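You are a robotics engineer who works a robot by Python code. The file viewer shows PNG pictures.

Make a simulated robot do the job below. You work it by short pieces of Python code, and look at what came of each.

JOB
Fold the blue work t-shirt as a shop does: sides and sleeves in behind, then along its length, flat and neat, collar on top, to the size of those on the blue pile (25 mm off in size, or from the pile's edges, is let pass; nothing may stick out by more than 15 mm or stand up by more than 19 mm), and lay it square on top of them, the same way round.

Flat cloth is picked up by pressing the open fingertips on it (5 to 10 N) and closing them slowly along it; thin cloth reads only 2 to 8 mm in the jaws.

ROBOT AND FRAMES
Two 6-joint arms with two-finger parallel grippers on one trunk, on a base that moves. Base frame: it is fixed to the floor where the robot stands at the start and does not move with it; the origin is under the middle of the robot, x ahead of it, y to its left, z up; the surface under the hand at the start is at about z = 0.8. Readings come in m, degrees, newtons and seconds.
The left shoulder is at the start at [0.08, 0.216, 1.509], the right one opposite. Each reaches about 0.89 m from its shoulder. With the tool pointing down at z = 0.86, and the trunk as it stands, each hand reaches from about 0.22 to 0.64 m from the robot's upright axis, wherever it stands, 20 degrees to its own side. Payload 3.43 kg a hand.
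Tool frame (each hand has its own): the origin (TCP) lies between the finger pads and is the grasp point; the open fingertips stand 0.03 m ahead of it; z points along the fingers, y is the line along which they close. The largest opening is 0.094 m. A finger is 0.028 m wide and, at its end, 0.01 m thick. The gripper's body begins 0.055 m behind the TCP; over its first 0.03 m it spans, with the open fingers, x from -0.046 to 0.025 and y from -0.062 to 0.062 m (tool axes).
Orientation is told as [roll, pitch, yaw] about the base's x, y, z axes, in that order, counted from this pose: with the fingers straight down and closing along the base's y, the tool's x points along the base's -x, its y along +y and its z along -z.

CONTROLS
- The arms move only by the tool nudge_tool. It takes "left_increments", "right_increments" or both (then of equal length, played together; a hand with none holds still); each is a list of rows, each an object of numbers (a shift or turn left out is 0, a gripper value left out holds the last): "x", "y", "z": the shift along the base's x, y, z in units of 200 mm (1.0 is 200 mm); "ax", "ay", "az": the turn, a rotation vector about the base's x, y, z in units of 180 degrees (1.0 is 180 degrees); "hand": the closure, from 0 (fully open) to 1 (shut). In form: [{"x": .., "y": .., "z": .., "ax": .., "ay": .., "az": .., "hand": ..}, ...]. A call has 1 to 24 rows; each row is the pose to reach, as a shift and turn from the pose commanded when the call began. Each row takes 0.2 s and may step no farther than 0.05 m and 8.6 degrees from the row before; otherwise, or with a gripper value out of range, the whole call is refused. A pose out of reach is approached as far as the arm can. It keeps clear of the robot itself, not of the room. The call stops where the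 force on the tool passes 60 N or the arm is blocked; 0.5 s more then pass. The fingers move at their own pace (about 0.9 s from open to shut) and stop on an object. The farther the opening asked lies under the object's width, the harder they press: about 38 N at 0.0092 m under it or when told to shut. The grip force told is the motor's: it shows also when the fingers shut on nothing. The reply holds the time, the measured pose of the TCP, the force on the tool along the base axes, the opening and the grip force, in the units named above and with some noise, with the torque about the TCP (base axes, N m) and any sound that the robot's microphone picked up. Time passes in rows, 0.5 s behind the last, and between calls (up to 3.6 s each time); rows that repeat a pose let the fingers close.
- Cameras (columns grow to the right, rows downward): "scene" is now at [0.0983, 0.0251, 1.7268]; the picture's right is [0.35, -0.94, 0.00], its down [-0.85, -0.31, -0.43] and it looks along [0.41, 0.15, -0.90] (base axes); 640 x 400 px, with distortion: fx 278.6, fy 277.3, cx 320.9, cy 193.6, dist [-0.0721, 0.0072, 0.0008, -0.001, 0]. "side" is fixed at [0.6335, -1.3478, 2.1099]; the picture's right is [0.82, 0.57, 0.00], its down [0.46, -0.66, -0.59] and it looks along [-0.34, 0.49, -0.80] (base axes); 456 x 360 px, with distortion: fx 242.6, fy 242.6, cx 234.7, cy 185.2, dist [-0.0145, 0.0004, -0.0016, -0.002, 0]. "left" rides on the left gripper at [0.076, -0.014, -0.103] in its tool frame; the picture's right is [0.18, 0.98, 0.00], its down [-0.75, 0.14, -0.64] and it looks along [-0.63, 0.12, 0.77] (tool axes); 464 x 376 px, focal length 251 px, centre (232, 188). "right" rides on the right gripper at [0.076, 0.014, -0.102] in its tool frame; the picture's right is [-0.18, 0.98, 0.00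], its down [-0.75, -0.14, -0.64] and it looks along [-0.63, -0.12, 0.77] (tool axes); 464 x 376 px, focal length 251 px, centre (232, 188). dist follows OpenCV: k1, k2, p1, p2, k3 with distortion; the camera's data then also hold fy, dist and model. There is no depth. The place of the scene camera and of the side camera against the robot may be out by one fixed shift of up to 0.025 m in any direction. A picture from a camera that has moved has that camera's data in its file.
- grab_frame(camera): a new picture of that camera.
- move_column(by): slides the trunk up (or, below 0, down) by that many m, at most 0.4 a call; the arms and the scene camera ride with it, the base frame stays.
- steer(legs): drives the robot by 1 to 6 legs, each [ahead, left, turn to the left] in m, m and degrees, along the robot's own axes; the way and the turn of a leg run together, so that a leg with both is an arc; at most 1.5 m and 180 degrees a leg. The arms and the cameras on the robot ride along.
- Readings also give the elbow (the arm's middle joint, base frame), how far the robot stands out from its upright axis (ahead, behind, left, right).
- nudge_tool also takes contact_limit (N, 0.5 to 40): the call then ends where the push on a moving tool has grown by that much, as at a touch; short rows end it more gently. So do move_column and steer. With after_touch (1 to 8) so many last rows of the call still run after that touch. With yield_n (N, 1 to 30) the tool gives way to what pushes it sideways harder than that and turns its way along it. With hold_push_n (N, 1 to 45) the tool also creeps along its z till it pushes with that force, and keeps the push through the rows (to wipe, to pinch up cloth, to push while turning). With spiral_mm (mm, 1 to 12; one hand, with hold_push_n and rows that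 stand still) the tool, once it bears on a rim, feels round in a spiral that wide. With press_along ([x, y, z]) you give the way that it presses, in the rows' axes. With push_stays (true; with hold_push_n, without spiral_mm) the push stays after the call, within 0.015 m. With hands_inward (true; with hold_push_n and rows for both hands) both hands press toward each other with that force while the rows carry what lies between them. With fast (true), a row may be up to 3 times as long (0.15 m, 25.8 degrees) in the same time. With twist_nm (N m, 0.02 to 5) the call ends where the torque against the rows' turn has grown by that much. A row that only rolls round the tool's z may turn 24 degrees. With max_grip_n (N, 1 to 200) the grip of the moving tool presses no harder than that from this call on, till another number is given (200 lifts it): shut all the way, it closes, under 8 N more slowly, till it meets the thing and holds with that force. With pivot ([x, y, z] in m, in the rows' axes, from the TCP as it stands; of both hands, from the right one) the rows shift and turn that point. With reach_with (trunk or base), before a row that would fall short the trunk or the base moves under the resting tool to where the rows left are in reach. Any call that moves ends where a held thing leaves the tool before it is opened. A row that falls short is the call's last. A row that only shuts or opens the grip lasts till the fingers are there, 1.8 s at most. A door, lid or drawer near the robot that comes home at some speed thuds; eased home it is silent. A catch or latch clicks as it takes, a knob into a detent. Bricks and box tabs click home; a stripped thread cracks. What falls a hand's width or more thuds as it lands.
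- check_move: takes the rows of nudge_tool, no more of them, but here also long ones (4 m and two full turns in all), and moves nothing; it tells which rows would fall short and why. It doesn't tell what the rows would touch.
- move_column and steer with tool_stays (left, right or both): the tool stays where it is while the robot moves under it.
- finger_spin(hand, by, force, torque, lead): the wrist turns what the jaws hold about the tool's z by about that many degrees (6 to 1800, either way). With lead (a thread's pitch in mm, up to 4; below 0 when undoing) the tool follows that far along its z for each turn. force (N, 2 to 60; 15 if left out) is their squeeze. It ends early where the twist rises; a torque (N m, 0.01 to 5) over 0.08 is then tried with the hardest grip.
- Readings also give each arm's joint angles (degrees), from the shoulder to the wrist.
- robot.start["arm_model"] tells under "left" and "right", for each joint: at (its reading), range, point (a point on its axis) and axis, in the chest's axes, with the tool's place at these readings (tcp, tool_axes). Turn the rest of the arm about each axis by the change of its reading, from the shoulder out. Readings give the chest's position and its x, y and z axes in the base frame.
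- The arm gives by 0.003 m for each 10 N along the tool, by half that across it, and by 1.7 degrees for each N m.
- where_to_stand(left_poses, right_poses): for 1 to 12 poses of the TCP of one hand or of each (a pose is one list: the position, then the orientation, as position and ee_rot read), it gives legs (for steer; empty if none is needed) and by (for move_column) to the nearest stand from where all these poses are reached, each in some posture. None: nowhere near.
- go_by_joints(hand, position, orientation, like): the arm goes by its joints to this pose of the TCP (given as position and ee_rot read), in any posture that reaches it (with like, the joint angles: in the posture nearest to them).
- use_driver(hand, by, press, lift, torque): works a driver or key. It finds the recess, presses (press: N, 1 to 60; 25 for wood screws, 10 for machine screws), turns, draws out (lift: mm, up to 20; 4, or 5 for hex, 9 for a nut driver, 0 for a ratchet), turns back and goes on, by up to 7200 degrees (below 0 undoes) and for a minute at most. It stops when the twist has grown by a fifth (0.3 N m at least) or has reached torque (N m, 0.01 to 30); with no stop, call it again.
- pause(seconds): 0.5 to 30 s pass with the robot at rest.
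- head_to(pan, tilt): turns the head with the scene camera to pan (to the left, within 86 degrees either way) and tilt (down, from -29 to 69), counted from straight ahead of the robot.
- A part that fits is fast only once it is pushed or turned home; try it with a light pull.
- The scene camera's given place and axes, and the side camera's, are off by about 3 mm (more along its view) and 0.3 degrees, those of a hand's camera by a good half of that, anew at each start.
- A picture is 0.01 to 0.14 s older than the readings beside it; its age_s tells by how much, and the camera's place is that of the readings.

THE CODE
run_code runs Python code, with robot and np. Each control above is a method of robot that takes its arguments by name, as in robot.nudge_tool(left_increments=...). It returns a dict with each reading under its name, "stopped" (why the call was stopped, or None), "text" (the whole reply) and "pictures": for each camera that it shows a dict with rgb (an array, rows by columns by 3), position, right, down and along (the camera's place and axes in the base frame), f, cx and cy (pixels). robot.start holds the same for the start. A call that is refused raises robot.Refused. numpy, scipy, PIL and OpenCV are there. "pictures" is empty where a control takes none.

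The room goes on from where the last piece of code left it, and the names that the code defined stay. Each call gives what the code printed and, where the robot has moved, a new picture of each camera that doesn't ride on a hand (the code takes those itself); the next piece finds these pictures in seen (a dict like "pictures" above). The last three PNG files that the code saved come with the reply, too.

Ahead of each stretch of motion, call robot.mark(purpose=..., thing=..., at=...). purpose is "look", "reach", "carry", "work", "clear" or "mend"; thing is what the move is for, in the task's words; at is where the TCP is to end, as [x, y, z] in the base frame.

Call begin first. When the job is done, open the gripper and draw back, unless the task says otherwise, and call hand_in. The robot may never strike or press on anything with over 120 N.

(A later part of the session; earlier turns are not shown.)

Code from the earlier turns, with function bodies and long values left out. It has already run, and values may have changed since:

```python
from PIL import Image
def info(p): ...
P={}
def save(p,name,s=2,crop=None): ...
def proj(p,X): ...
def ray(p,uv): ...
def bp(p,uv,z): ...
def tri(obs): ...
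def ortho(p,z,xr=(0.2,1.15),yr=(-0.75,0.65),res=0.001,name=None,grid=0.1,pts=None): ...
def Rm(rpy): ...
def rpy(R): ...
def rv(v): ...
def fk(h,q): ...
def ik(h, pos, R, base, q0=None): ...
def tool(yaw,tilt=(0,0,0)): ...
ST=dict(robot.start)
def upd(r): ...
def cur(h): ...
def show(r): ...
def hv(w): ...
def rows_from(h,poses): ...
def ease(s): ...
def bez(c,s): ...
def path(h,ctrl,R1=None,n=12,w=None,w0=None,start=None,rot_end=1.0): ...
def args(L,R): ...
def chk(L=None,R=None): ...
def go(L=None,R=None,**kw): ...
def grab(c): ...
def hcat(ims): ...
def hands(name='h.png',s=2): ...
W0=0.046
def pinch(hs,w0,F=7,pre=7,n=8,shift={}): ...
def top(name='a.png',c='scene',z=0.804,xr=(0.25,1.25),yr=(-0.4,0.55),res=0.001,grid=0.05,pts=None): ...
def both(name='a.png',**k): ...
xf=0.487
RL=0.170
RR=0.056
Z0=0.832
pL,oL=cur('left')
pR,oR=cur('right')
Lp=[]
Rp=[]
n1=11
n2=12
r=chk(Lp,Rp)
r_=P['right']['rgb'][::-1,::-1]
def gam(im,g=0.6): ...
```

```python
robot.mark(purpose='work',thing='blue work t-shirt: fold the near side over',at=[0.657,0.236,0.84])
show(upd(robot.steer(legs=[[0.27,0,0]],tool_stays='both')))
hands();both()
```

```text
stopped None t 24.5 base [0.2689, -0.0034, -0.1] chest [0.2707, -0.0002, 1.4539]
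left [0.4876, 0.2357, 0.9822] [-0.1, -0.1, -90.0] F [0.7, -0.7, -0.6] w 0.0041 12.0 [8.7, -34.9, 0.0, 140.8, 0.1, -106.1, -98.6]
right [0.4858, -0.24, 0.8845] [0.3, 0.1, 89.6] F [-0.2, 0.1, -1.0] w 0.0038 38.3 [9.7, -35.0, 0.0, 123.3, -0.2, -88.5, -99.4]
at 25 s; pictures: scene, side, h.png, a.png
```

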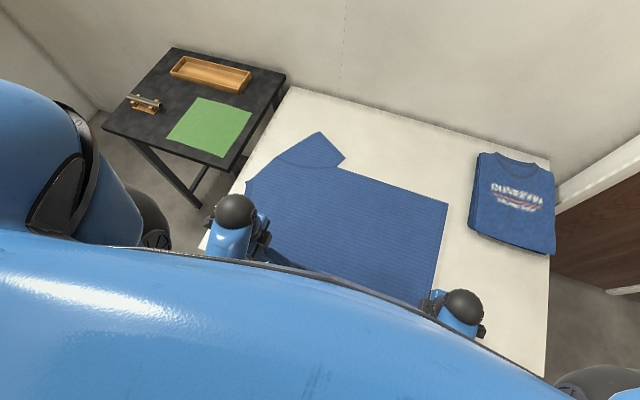

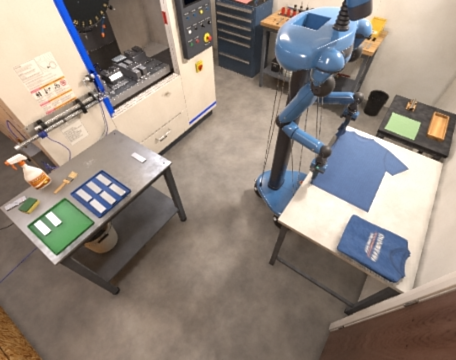

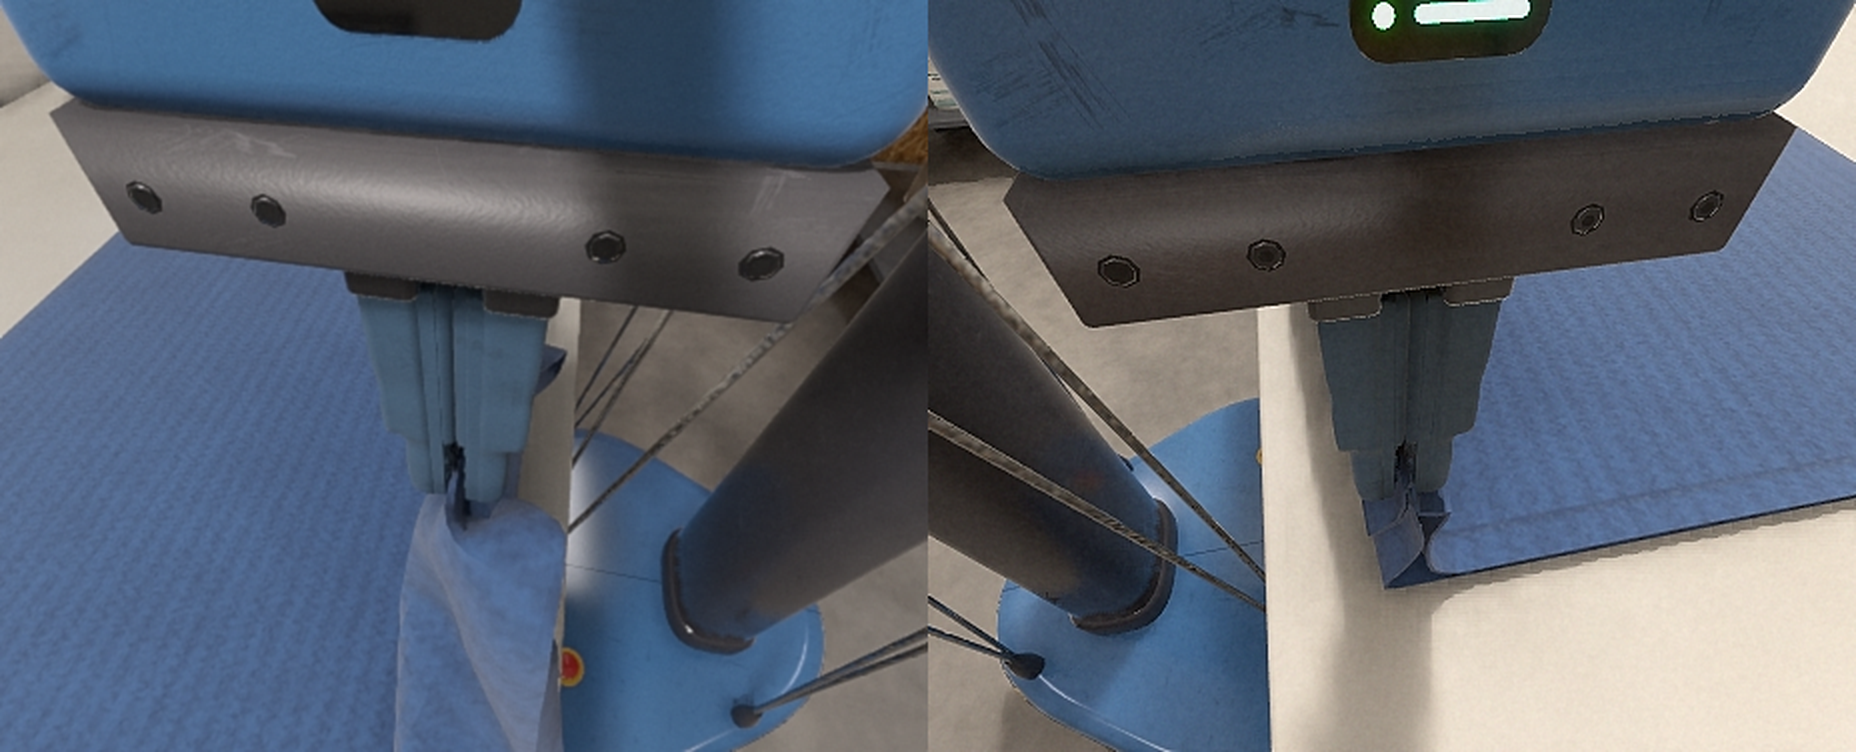

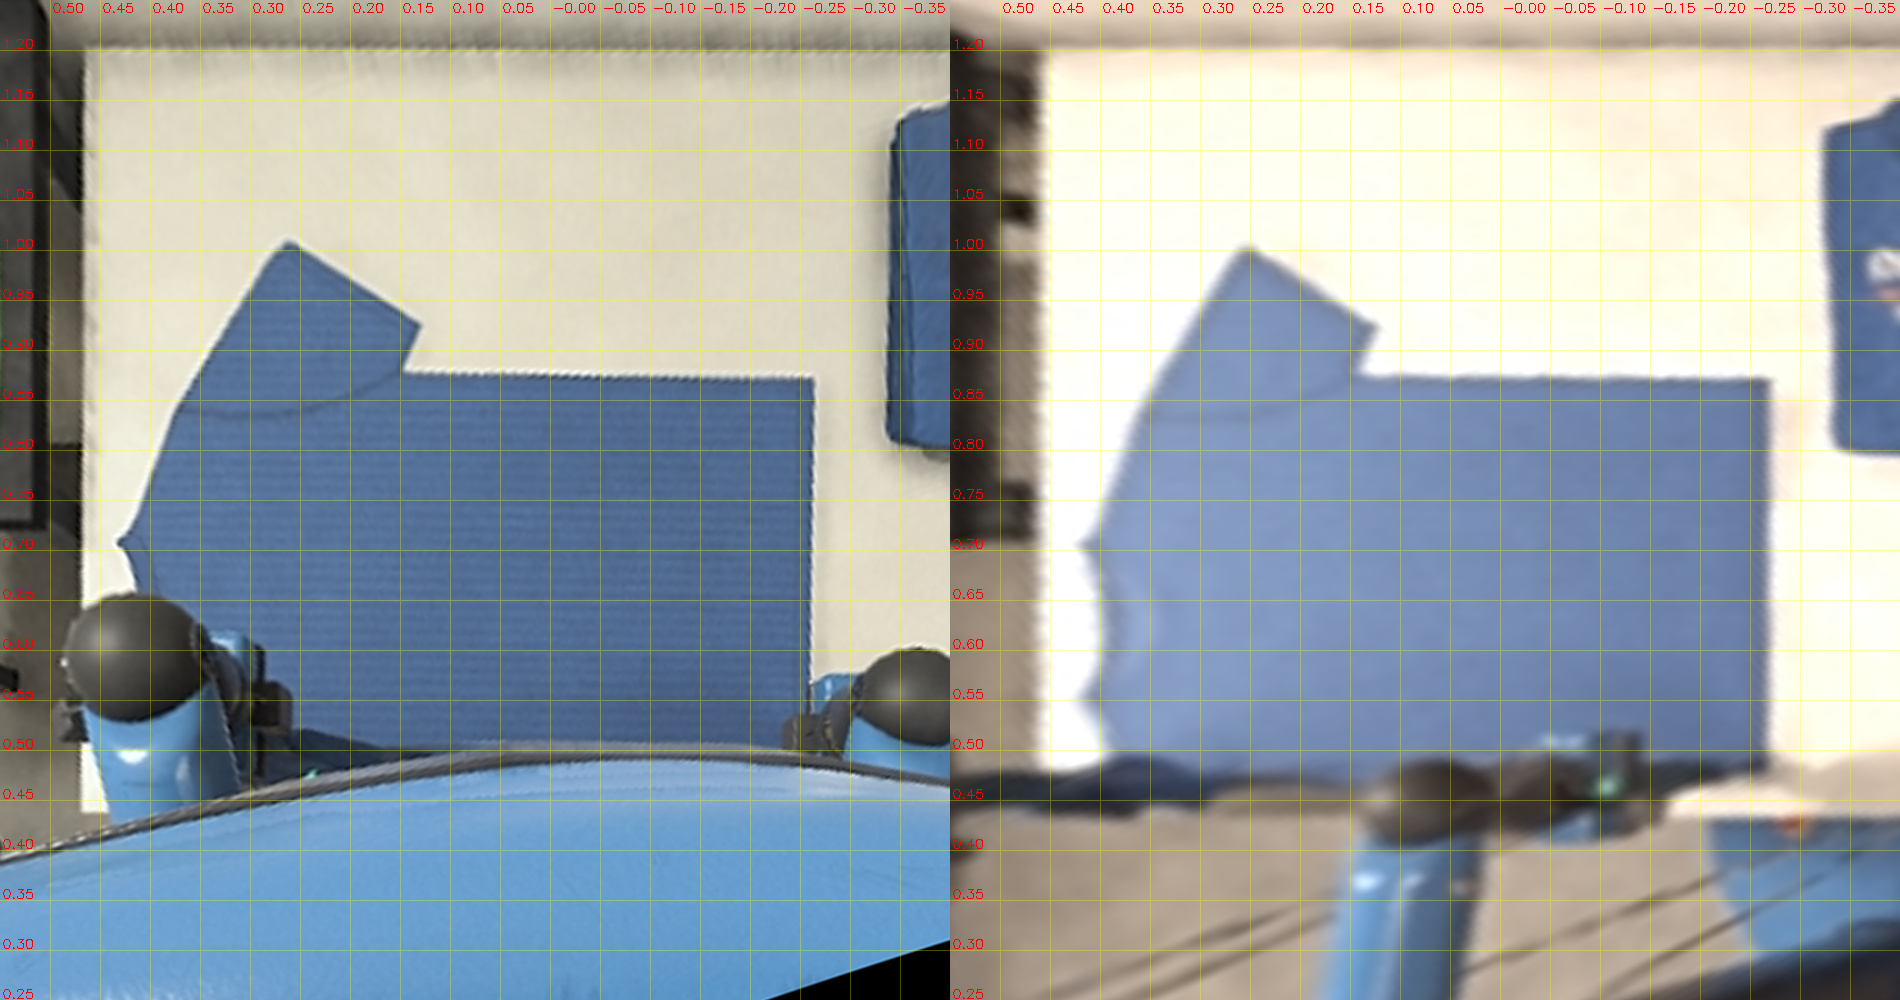

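```python
def tip(h):
    p,R=cur(h);return p+0.03*R[:,2]
def at_tip(t,R,w=None): return (np.array(t,float)-0.03*R[:,2],R,w)
tL=tip('left');tR=tip('right')
eL=np.array([0.655,0.236,0.817]);eR=np.array([0.546,-0.240,0.817])
Lp=[];Rp=[];n=14
for i in range(1,n+1):
    s=ease(i/n);a=np.pi/2*s
    for t0,e,yaw,T,lst,pw in((tL,eL,-90,35,Lp,2.0),(tR,eR,90,30,Rp,1.3)):
        t=np.array([t0[0]+(e[0]-t0[0])*np.sin(a),e[1],e[2]+(t0[2]-e[2])*(0.75*np.cos(a)+0.25*(1-s))])
        lst.append(at_tip(t,tool(yaw,(0,T*s**pw,0)),0))
r=chk(Lp,Rp)
if 'fall short' not in r['text']:
    go(Lp,Rp)
    hands();both(xr=(0.35,1.05))
```

```text
every row is in reach
stopped None t 28.0 base [0.2688, -0.0034, -0.1] chest [0.2712, -0.0002, 1.4539]
left [0.6728, 0.2359, 0.8413] [-35.1, -0.2, -89.9] F [-0.8, 0.5, 1.1] w 0.0041 11.3 [2.9, 16.6, 0.0, 60.3, -1.5, -112.0, -92.9]
right [0.5612, -0.2397, 0.8435] [29.9, 0.2, 89.9] F [0.6, -0.5, -0.5] w 0.0038 38.5 [4.1, -5.6, 0.0, 90.0, -2.5, -114.1, -94.5]
["left joints allow a turn about the tool's z of: [80.0, -260.0]", "right joints allow a turn about the tool's z of: [260.0, -70.0]"]
at 28 s; pictures: scene, side, h.png, a.png
```

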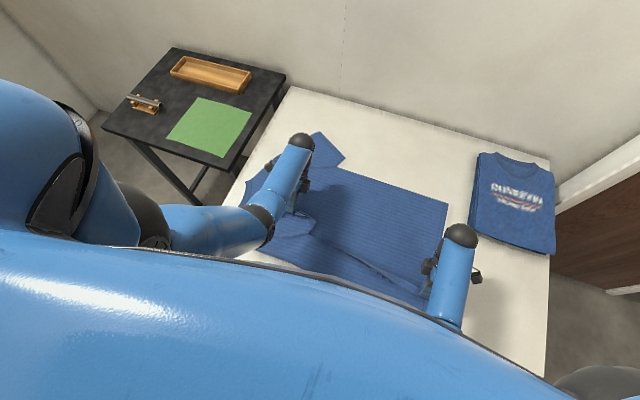

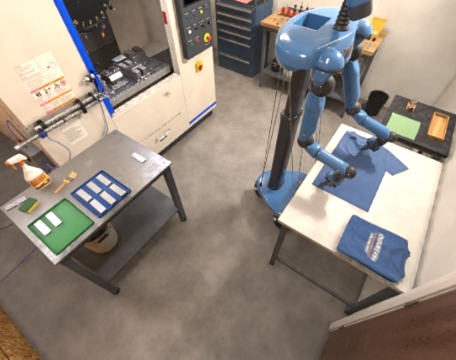

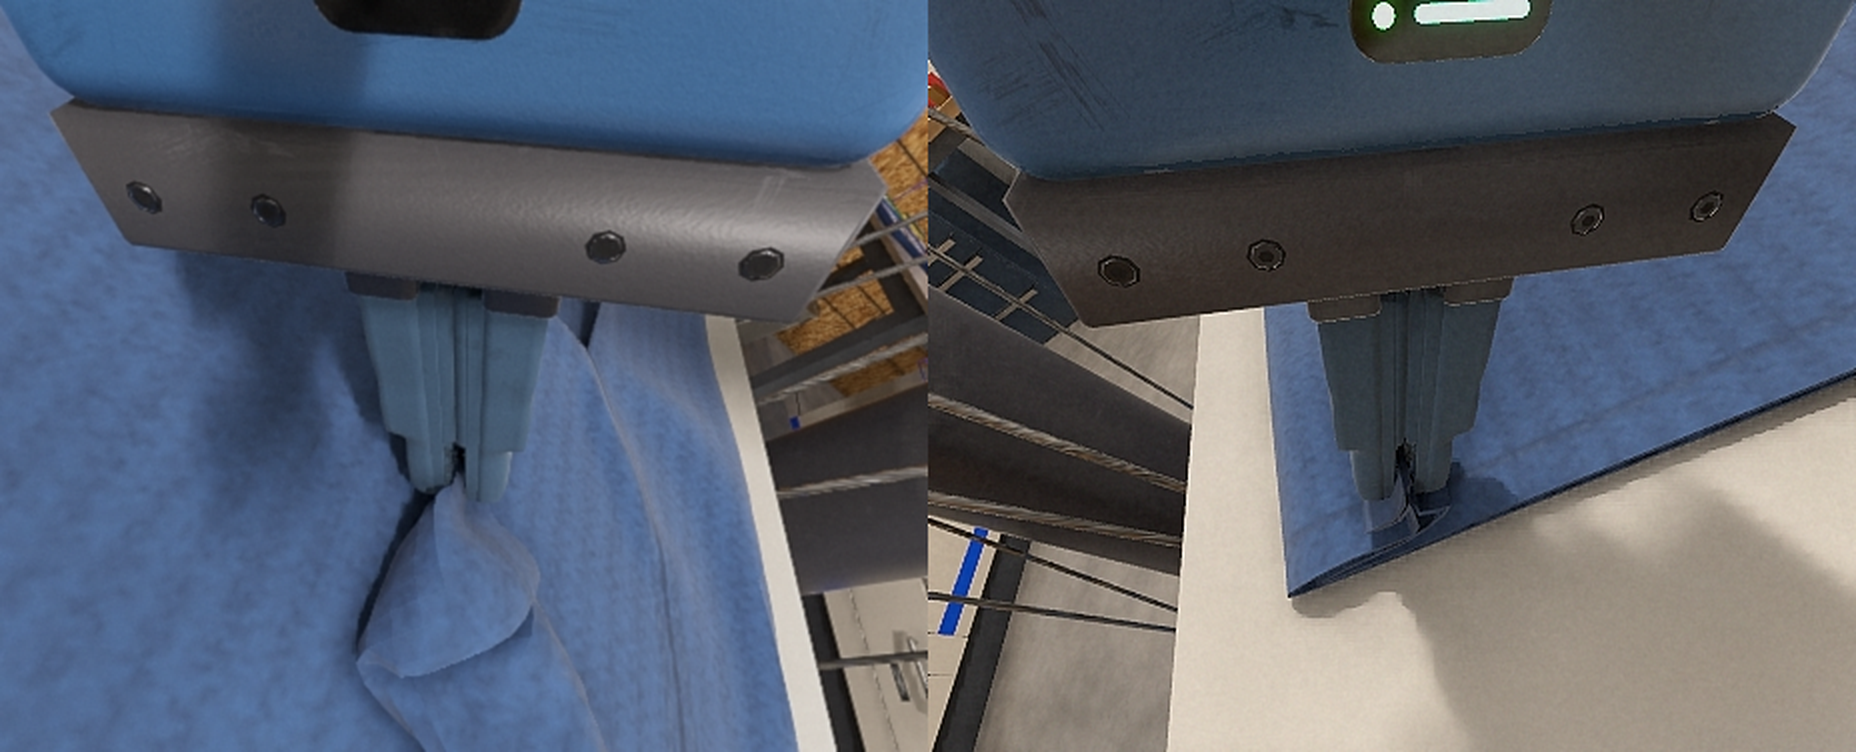

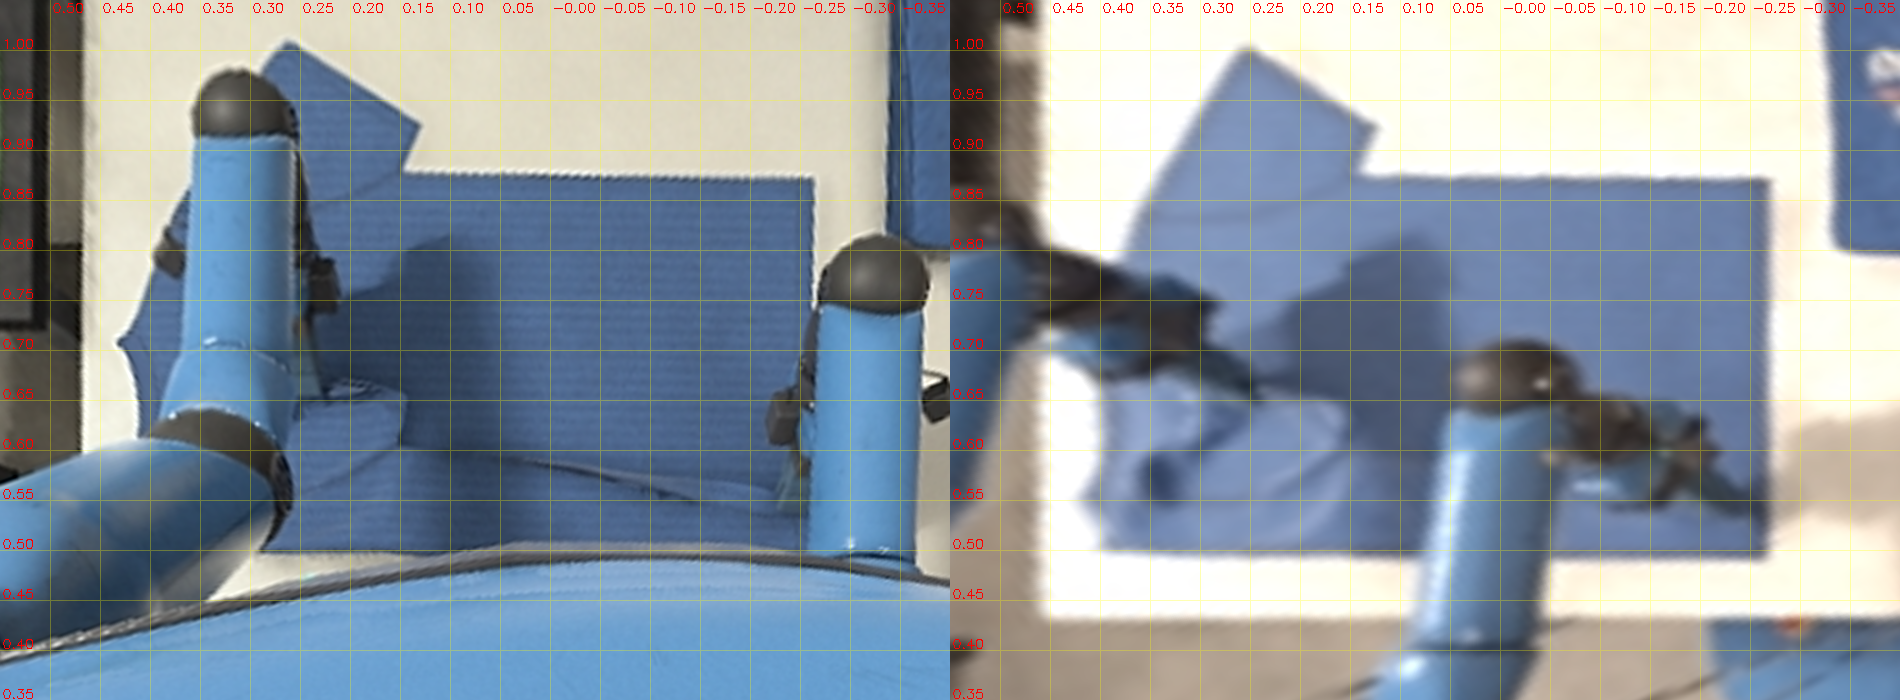

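```python
def release_rows(h,w1,still,n=4,extra=(0,0,0),w0=0.004):
    # 'still': rough direction (base axes) of the finger that keeps its place
    p,R=cur(h);y=R[:,1]*np.sign(R[:,1]@np.array(still,float));out=[]
    for i in range(1,n+1):
        w=w0+(w1-w0)*i/n
        out.append((p-y*(w-w0)/2*(max(0,i-1)/(n-1))**0.7+np.array(extra)*i/n,R,w))
    return out
Lp=release_rows('left',0.05,(1,0,0),extra=(0.008,0,0.003));Rp=release_rows('right',0.05,(1,0,0),extra=(0.008,0,0.0))
r=chk(Lp,Rp)
robot.mark(purpose='clear',thing='blue work t-shirt: let go of the near side',at=Lp[-1][0].tolist())
go(Lp,Rp)
hands();both(xr=(0.35,1.05))
```

```text
left hand would fall short: row 4 (row 4: joint 5 at its end (1 is at the shoulder); short by 0.006 m and 0.0 degrees; the last pose is in reach with the trunk moved by 0.05 m; with reach_with the robot looks for a place from which the rows are in reach)
right hand would fall short: row 4 (row 4: joint 5 at its end (1 is at the shoulder); short by 0.006 m and 0.0 degrees; the last pose is in reach with the trunk moved by 0.05 m; with reach_with the robot looks for a place from which the rows are in reach)
stopped None t 29.3 base [0.2688, -0.0034, -0.1] chest [0.2704, -0.0002, 1.4539]
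left [0.6648, 0.2355, 0.854] [-34.9, 0.1, -89.9] F [1.5, -0.6, 0.6] w 0.0496 0.0 [2.8, 14.2, 0.0, 66.1, -1.7, -115.2, -92.8]
right [0.5528, -0.2399, 0.8506] [29.6, 0.2, 89.9] F [0.7, -0.8, -0.8] w 0.0499 0.1 [4.3, -7.2, 0.0, 92.9, -2.6, -115.2, -94.7]
['left hand out of reach, approached as far as the arm can: row 4 (row 4: joint 5 at its end (1 is at the shoulder); short by 0.006 m and 0.0 degrees)', 'right hand out of reach, approached as far as the arm can: row 4 (row 4: joint 5 at its end (1 is at the shoulder); short by 0.006 m and 0.0 degrees)', "left joints allow a turn about the tool's z of: [80.0, -260.0]", "right joints allow a turn about the tool's z of: [260.0, -70.0]"]
at 30 s; pictures: scene, side, h.png, a.png
```

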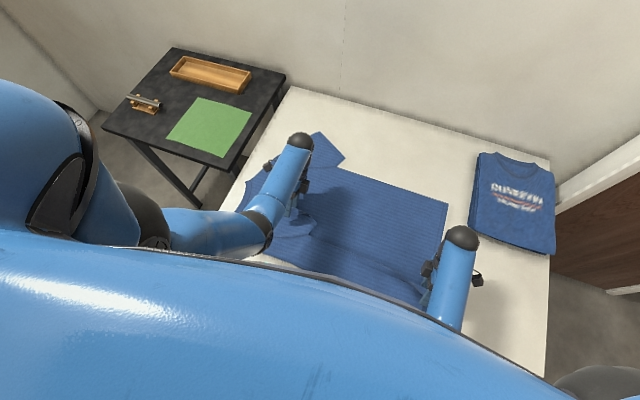

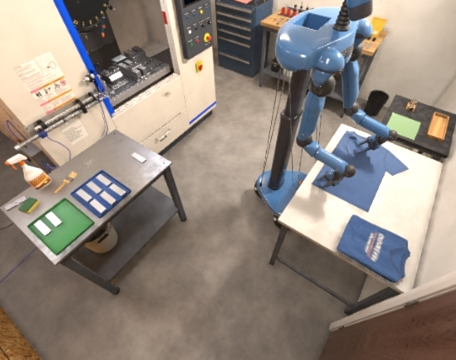

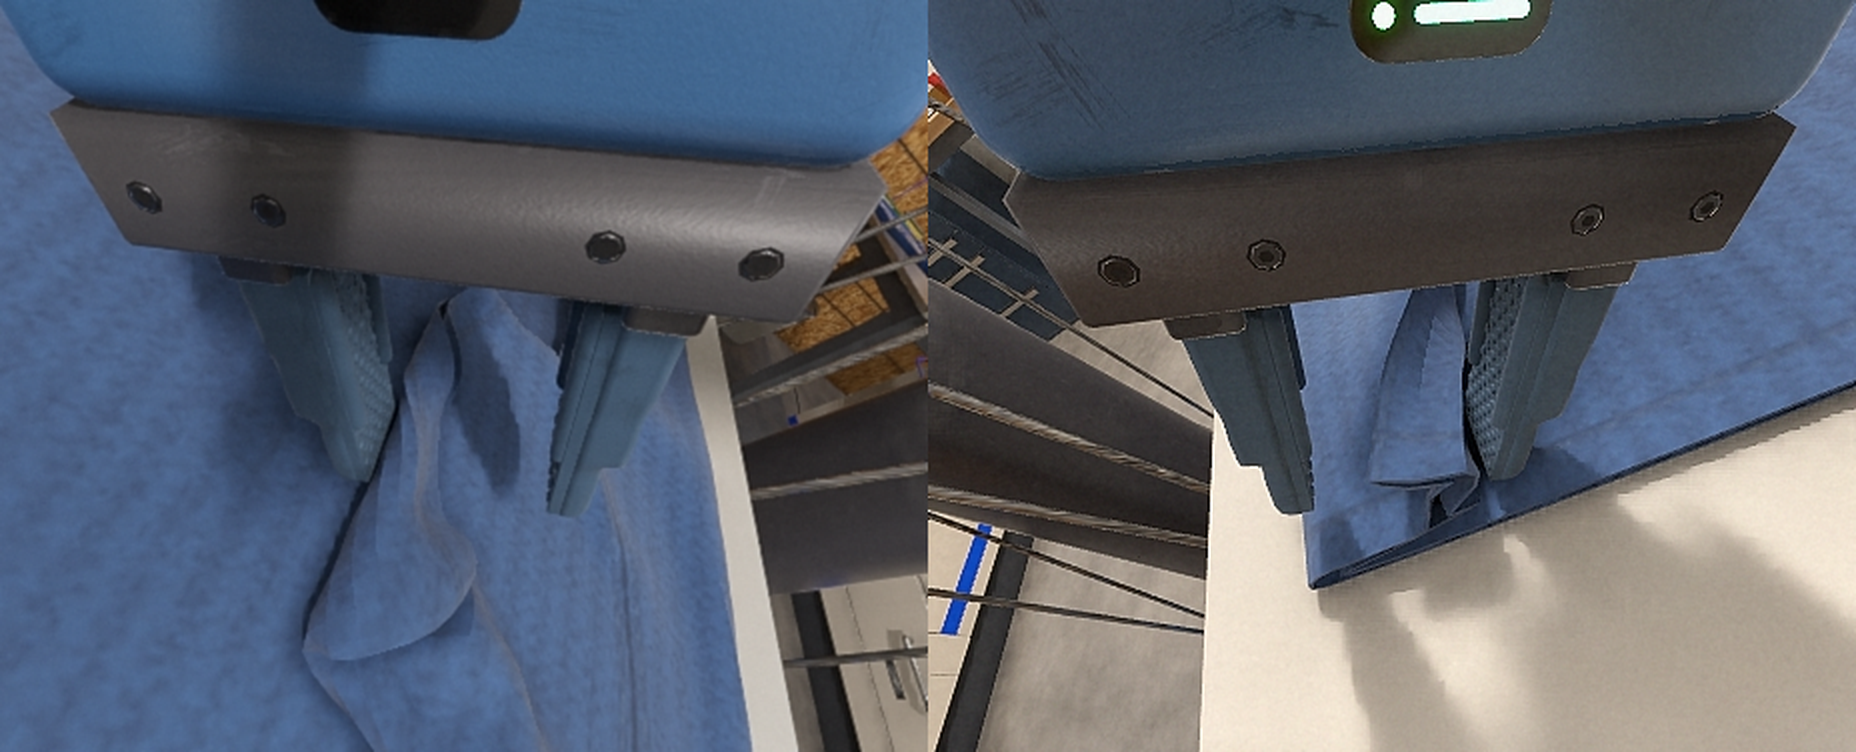

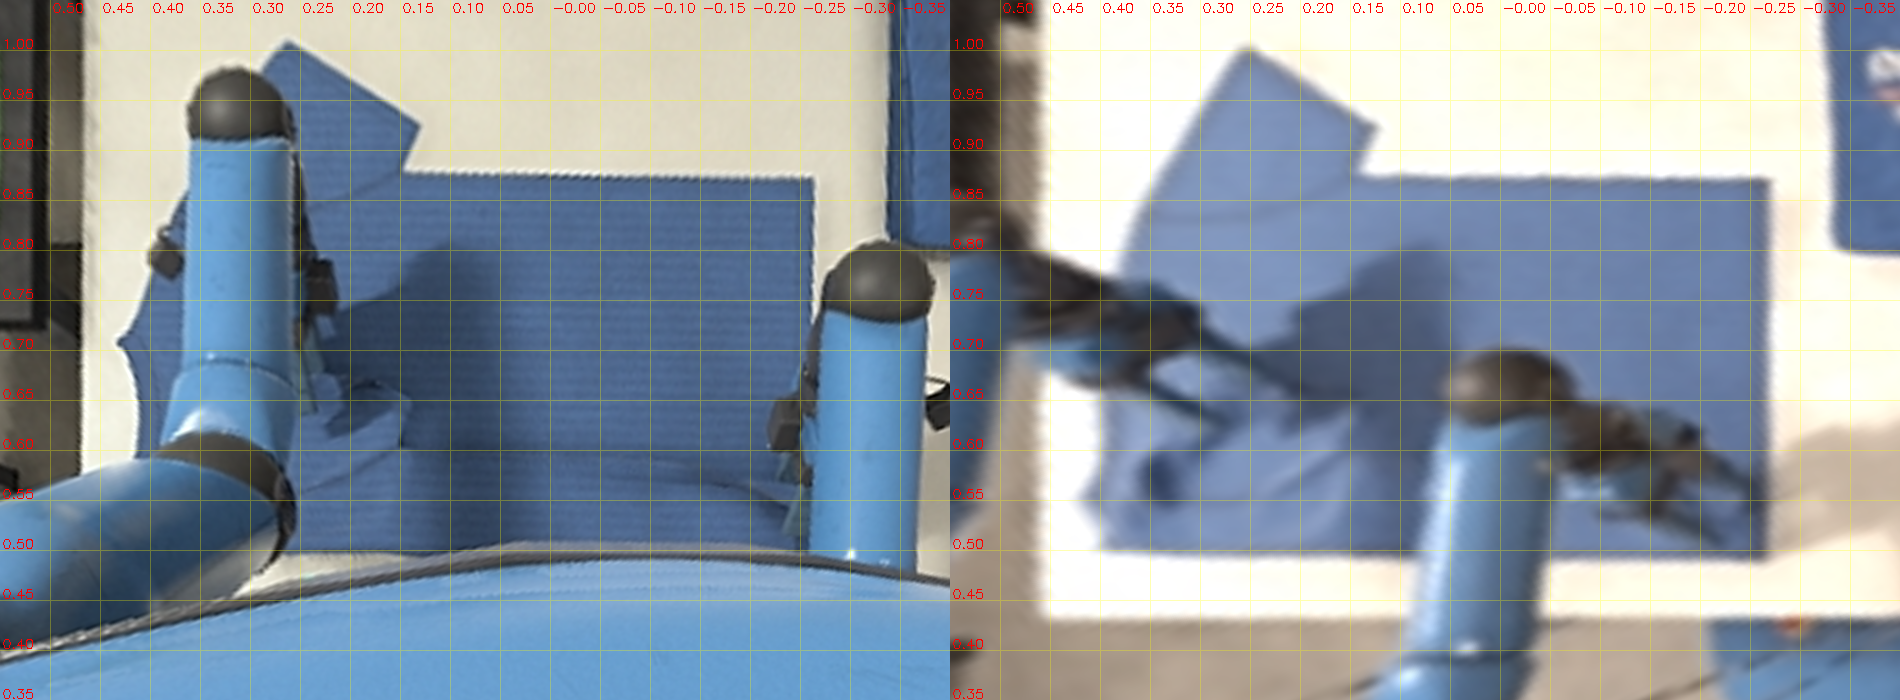

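```python
def hp(h,u,v,s=2):
    # pixel of the stitched, turned hand picture -> raw pixel
    if h=='right': u-=464*s
    return (463-((u+.5)/s-.5),375-((v+.5)/s-.5))
def bpy(p,uv,y,ax=1):
    d=ray(p,uv); return p['position']+d*(y-p['position'][ax])/d[ax]
for nm,(u,v) in dict(free=(1373,483),crease=(1478,476),kink=(1432,497),base=(1432,527),fold=(1313,587)).items():
    print(nm,bpy(P['right'],hp('right',u,v),-0.262).round(3))
for nm,(u,v),y in [('edge',(425,500),0.25),('edge2',(450,380),0.21),('tipc',(470,600),0.28),('corner',(305,650),0.29)]:
    print(nm,bpy(P['left'],hp('left',u,v),y).round(3))
save(hcat([gam(P['left']['rgb'][::-1,::-1])[130:376,130:330],gam(P['right']['rgb'][::-1,::-1])[130:376,130:330]]),'a.png',4)
save(gam(P['scene']['rgb']),'b.png',6,(240,170,480,320))
```

```text
free [ 0.546 -0.262  0.856]
crease [ 0.565 -0.262  0.838]
kink [ 0.552 -0.262  0.838]
base [ 0.544 -0.262  0.821]
fold [ 0.497 -0.262  0.812]
edge [0.655 0.25  0.824]
edge2 [0.659 0.21  0.829]
tipc [0.652 0.28  0.851]
corner [0.665 0.29  0.795]
at 30 s; pictures: a.png, b.png
```

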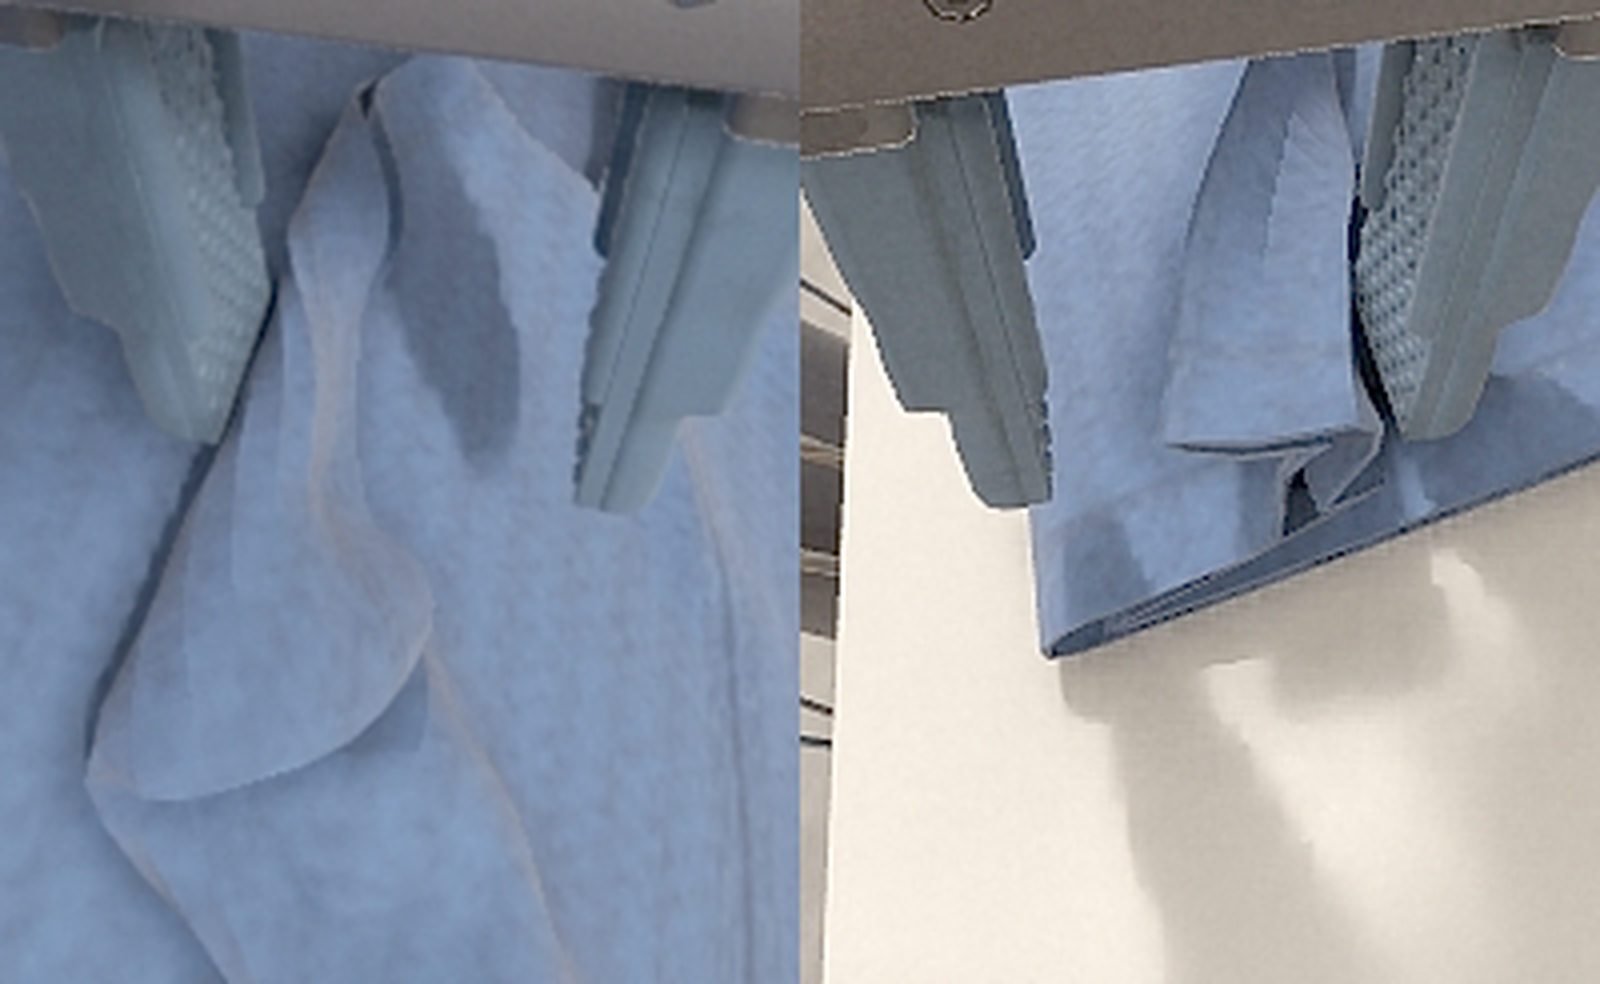

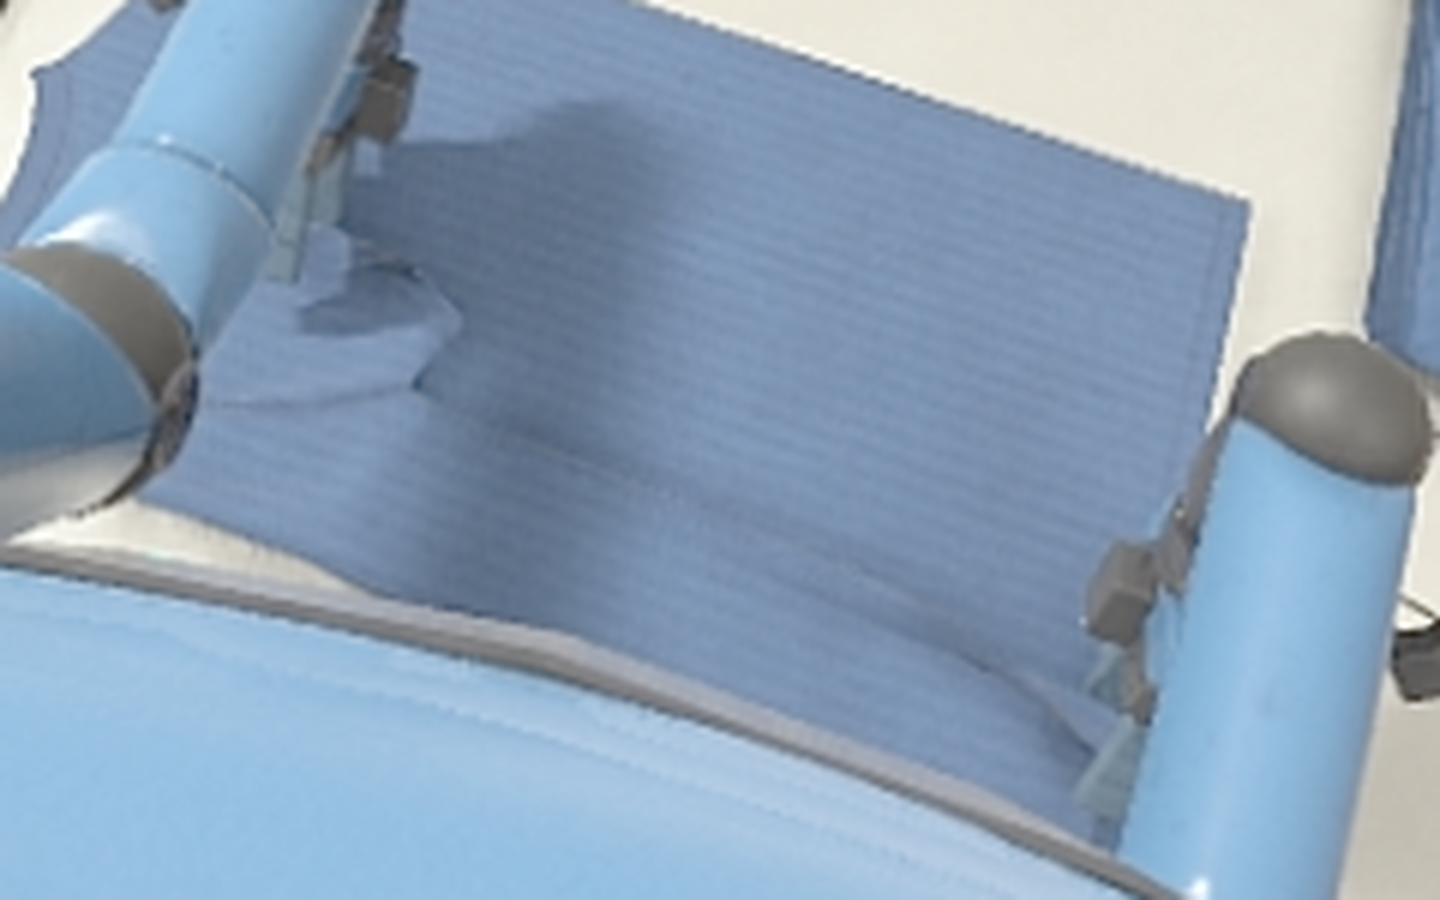

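```python
def lerp(a,b,s): return np.array(a,float)*(1-s)+np.array(b,float)*s
def from_finger(nt,R,w,side):
    # nt: inner tip edge of the finger that lies toward 'side'
    y=R[:,1]*np.sign(R[:,1]@np.array(side,float))
    return (np.array(nt)-y*w/2-0.03*R[:,2],R,w)
def finger(h,side):
    p,R=cur(h);y=R[:,1]*np.sign(R[:,1]@np.array(side,float))
    return p+0.03*R[:,2]+y*ST[h+'_grip_width']/2
plans={}
for h,yaw,T,a,b,end in (('left',-90,35,(0.615,0.247,0.818),(0.735,0.258,0.816),(0.90,0.255,0.985)),
                        ('right',90,30,(0.516,-0.241,0.818),(0.615,-0.242,0.814),(0.825,-0.243,0.985))):
    n0=finger(h,(-1,0,0));out=[]
    for i in range(1,5):
        s=i/4;out.append(from_finger(lerp(n0,a,s),tool(yaw,(0,T*(1-0.9*s),0)),0.05,(-1,0,0)))
    for i in range(1,9):
        s=i/8;out.append(from_finger(lerp(a,b,s),tool(yaw,(0,T*0.1*max(0,1-4*s),0)),0.05,(-1,0,0)))
    st=(out[-1][0],out[-1][1])
    out+=path(h,[st[0]+[0.04,0,0.02],end],tool(yaw),n=8,w=W0,start=st)
    plans[h]=out
r=chk(plans['left'],plans['right'])
for cz in (1.33,1.31):
    print(cz)
    for h,yaw,pts in [('left',-90,[(0.967,0.255,0.83,0),(0.92,0.255,0.93,-10),(0.78,0.255,0.985,-20),(0.64,0.255,0.93,-30),(0.575,0.255,0.84,-35),(0.5,0.255,0.845,0)]),
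                  ('right',90,[(0.845,-0.24,0.83,0),(0.77,-0.24,0.885,-15),(0.70,-0.24,0.84,-35),(0.62,-0.24,0.845,0)])]:
        q=None
        for x,y,z,t in pts:
            q,e,pp=ik(h,(x,y,z),tool(yaw,(0,t,0)),(0.2707,0,0,cz),q);print(h,(x,y,z,t),q.round(),round(e,4),pp[3].round(2))
```

```text
every row is in reach
1.33
left (0.967, 0.255, 0.83, 0) [  4.  59.   0.  12.  -0. -71. -94.] 0.0005 [0.68 0.24 1.17]
left (0.92, 0.255, 0.93, -10) [   4.   33.    0.   79.    1. -102.  -94.] 0.0 [0.58 0.23 1.05]
left (0.78, 0.255, 0.985, -20) [   6.   11.    0.  123.    2. -114.  -95.] 0.0 [0.46 0.23 0.98]
left (0.64, 0.255, 0.93, -30) [  12.  -22.    0.  142.    6.  -91. -100.] 0.0 [0.25 0.19 0.98]
left (0.575, 0.255, 0.84, -35) [  20.  -40.    0.  133.   13.  -60. -113.] 0.0 [0.16 0.14 1.03]
left (0.5, 0.255, 0.845, 0) [  15.  -32.    0.  137.   -0. -105. -105.] 0.0 [0.19 0.17 1.  ]
right (0.845, -0.24, 0.83, 0) [   3.   23.    0.   78.   -0. -101.  -93.] 0.0 [ 0.53 -0.22  1.01]
right (0.77, -0.24, 0.885, -15) [   4.    5.    0.  112.    1. -102.  -93.] 0.0 [ 0.42 -0.22  0.97]
right (0.7, -0.24, 0.84, -35) [  6. -19.   0. 122.   4. -68. -96.] 0.0 [ 0.27 -0.21  0.98]
right (0.62, -0.24, 0.845, 0) [   5.  -12.    0.  123.   -0. -112.  -95.] 0.0 [ 0.31 -0.21  0.97]
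1.31
left (0.967, 0.255, 0.83, 0) [  4.  52.   0.  30.  -0. -82. -94.] 0.0 [0.66 0.24 1.12]
left (0.92, 0.255, 0.93, -10) [   4.   34.    0.   81.    1. -105.  -94.] 0.0 [0.58 0.23 1.03]
left (0.78, 0.255, 0.985, -20) [   6.   12.    0.  125.    2. -115.  -95.] 0.0085 [0.46 0.23 0.96]
left (0.64, 0.255, 0.93, -30) [  12.  -20.    0.  145.    6.  -95. -100.] 0.0 [0.26 0.2  0.96]
left (0.575, 0.255, 0.84, -35) [  20.  -40.    0.  137.   13.  -64. -113.] 0.0 [0.16 0.14 1.01]
left (0.5, 0.255, 0.845, 0) [  15.  -32.    0.  140.   -0. -109. -105.] 0.0 [0.2  0.18 0.98]
right (0.845, -0.24, 0.83, 0) [   3.   23.    0.   81.   -0. -104.  -93.] 0.0 [ 0.53 -0.22  0.99]
right (0.77, -0.24, 0.885, -15) [   4.    6.    0.  114.    1. -106.  -93.] 0.0 [ 0.43 -0.22  0.95]
right (0.7, -0.24, 0.84, -35) [  6. -19.   0. 125.   4. -71. -96.] 0.0 [ 0.27 -0.21  0.96]
right (0.62, -0.24, 0.845, 0) [   5.  -11.    0.  126.   -0. -115.  -95.] 0.0011 [ 0.32 -0.21  0.95]
at 30 s; pictures: scene, side
```

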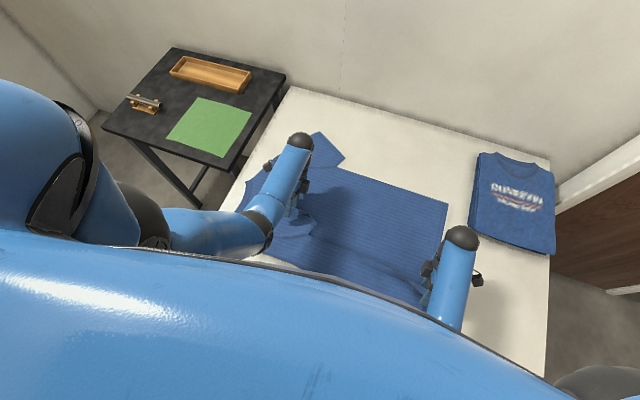

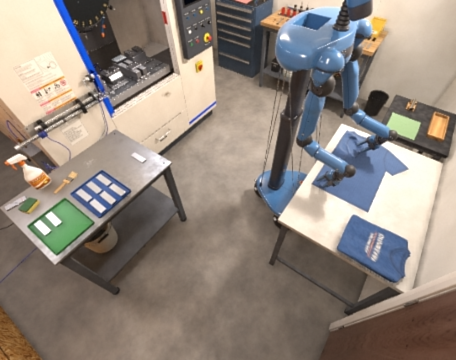

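```python
robot.mark(purpose='work',thing='blue work t-shirt: smooth the edge of the near side',at=plans['left'][13][0].tolist())
go(plans['left'][:14],plans['right'][:14])
hands();both(xr=(0.35,1.05))
```

```text
stopped None t 33.1 base [0.2688, -0.0034, -0.1] chest [0.2709, -0.0002, 1.4539]
left [0.7792, 0.2582, 0.8579] [-0.3, -0.1, -90.0] F [-1.0, 0.9, -1.0] w 0.0455 0.0 [5.8, 12.5, 0.0, 76.0, 0.0, -88.8, -95.7]
right [0.6612, -0.2423, 0.8551] [0.0, -0.3, 89.9] F [-1.4, -1.0, -0.4] w 0.0458 0.0 [4.9, -6.8, 0.0, 98.2, 0.3, -91.4, -95.0]
["left joints allow a turn about the tool's z of: [70.0, -260.0]", "right joints allow a turn about the tool's z of: [260.0, -70.0]"]
at 33 s; pictures: scene, side, h.png, a.png
```

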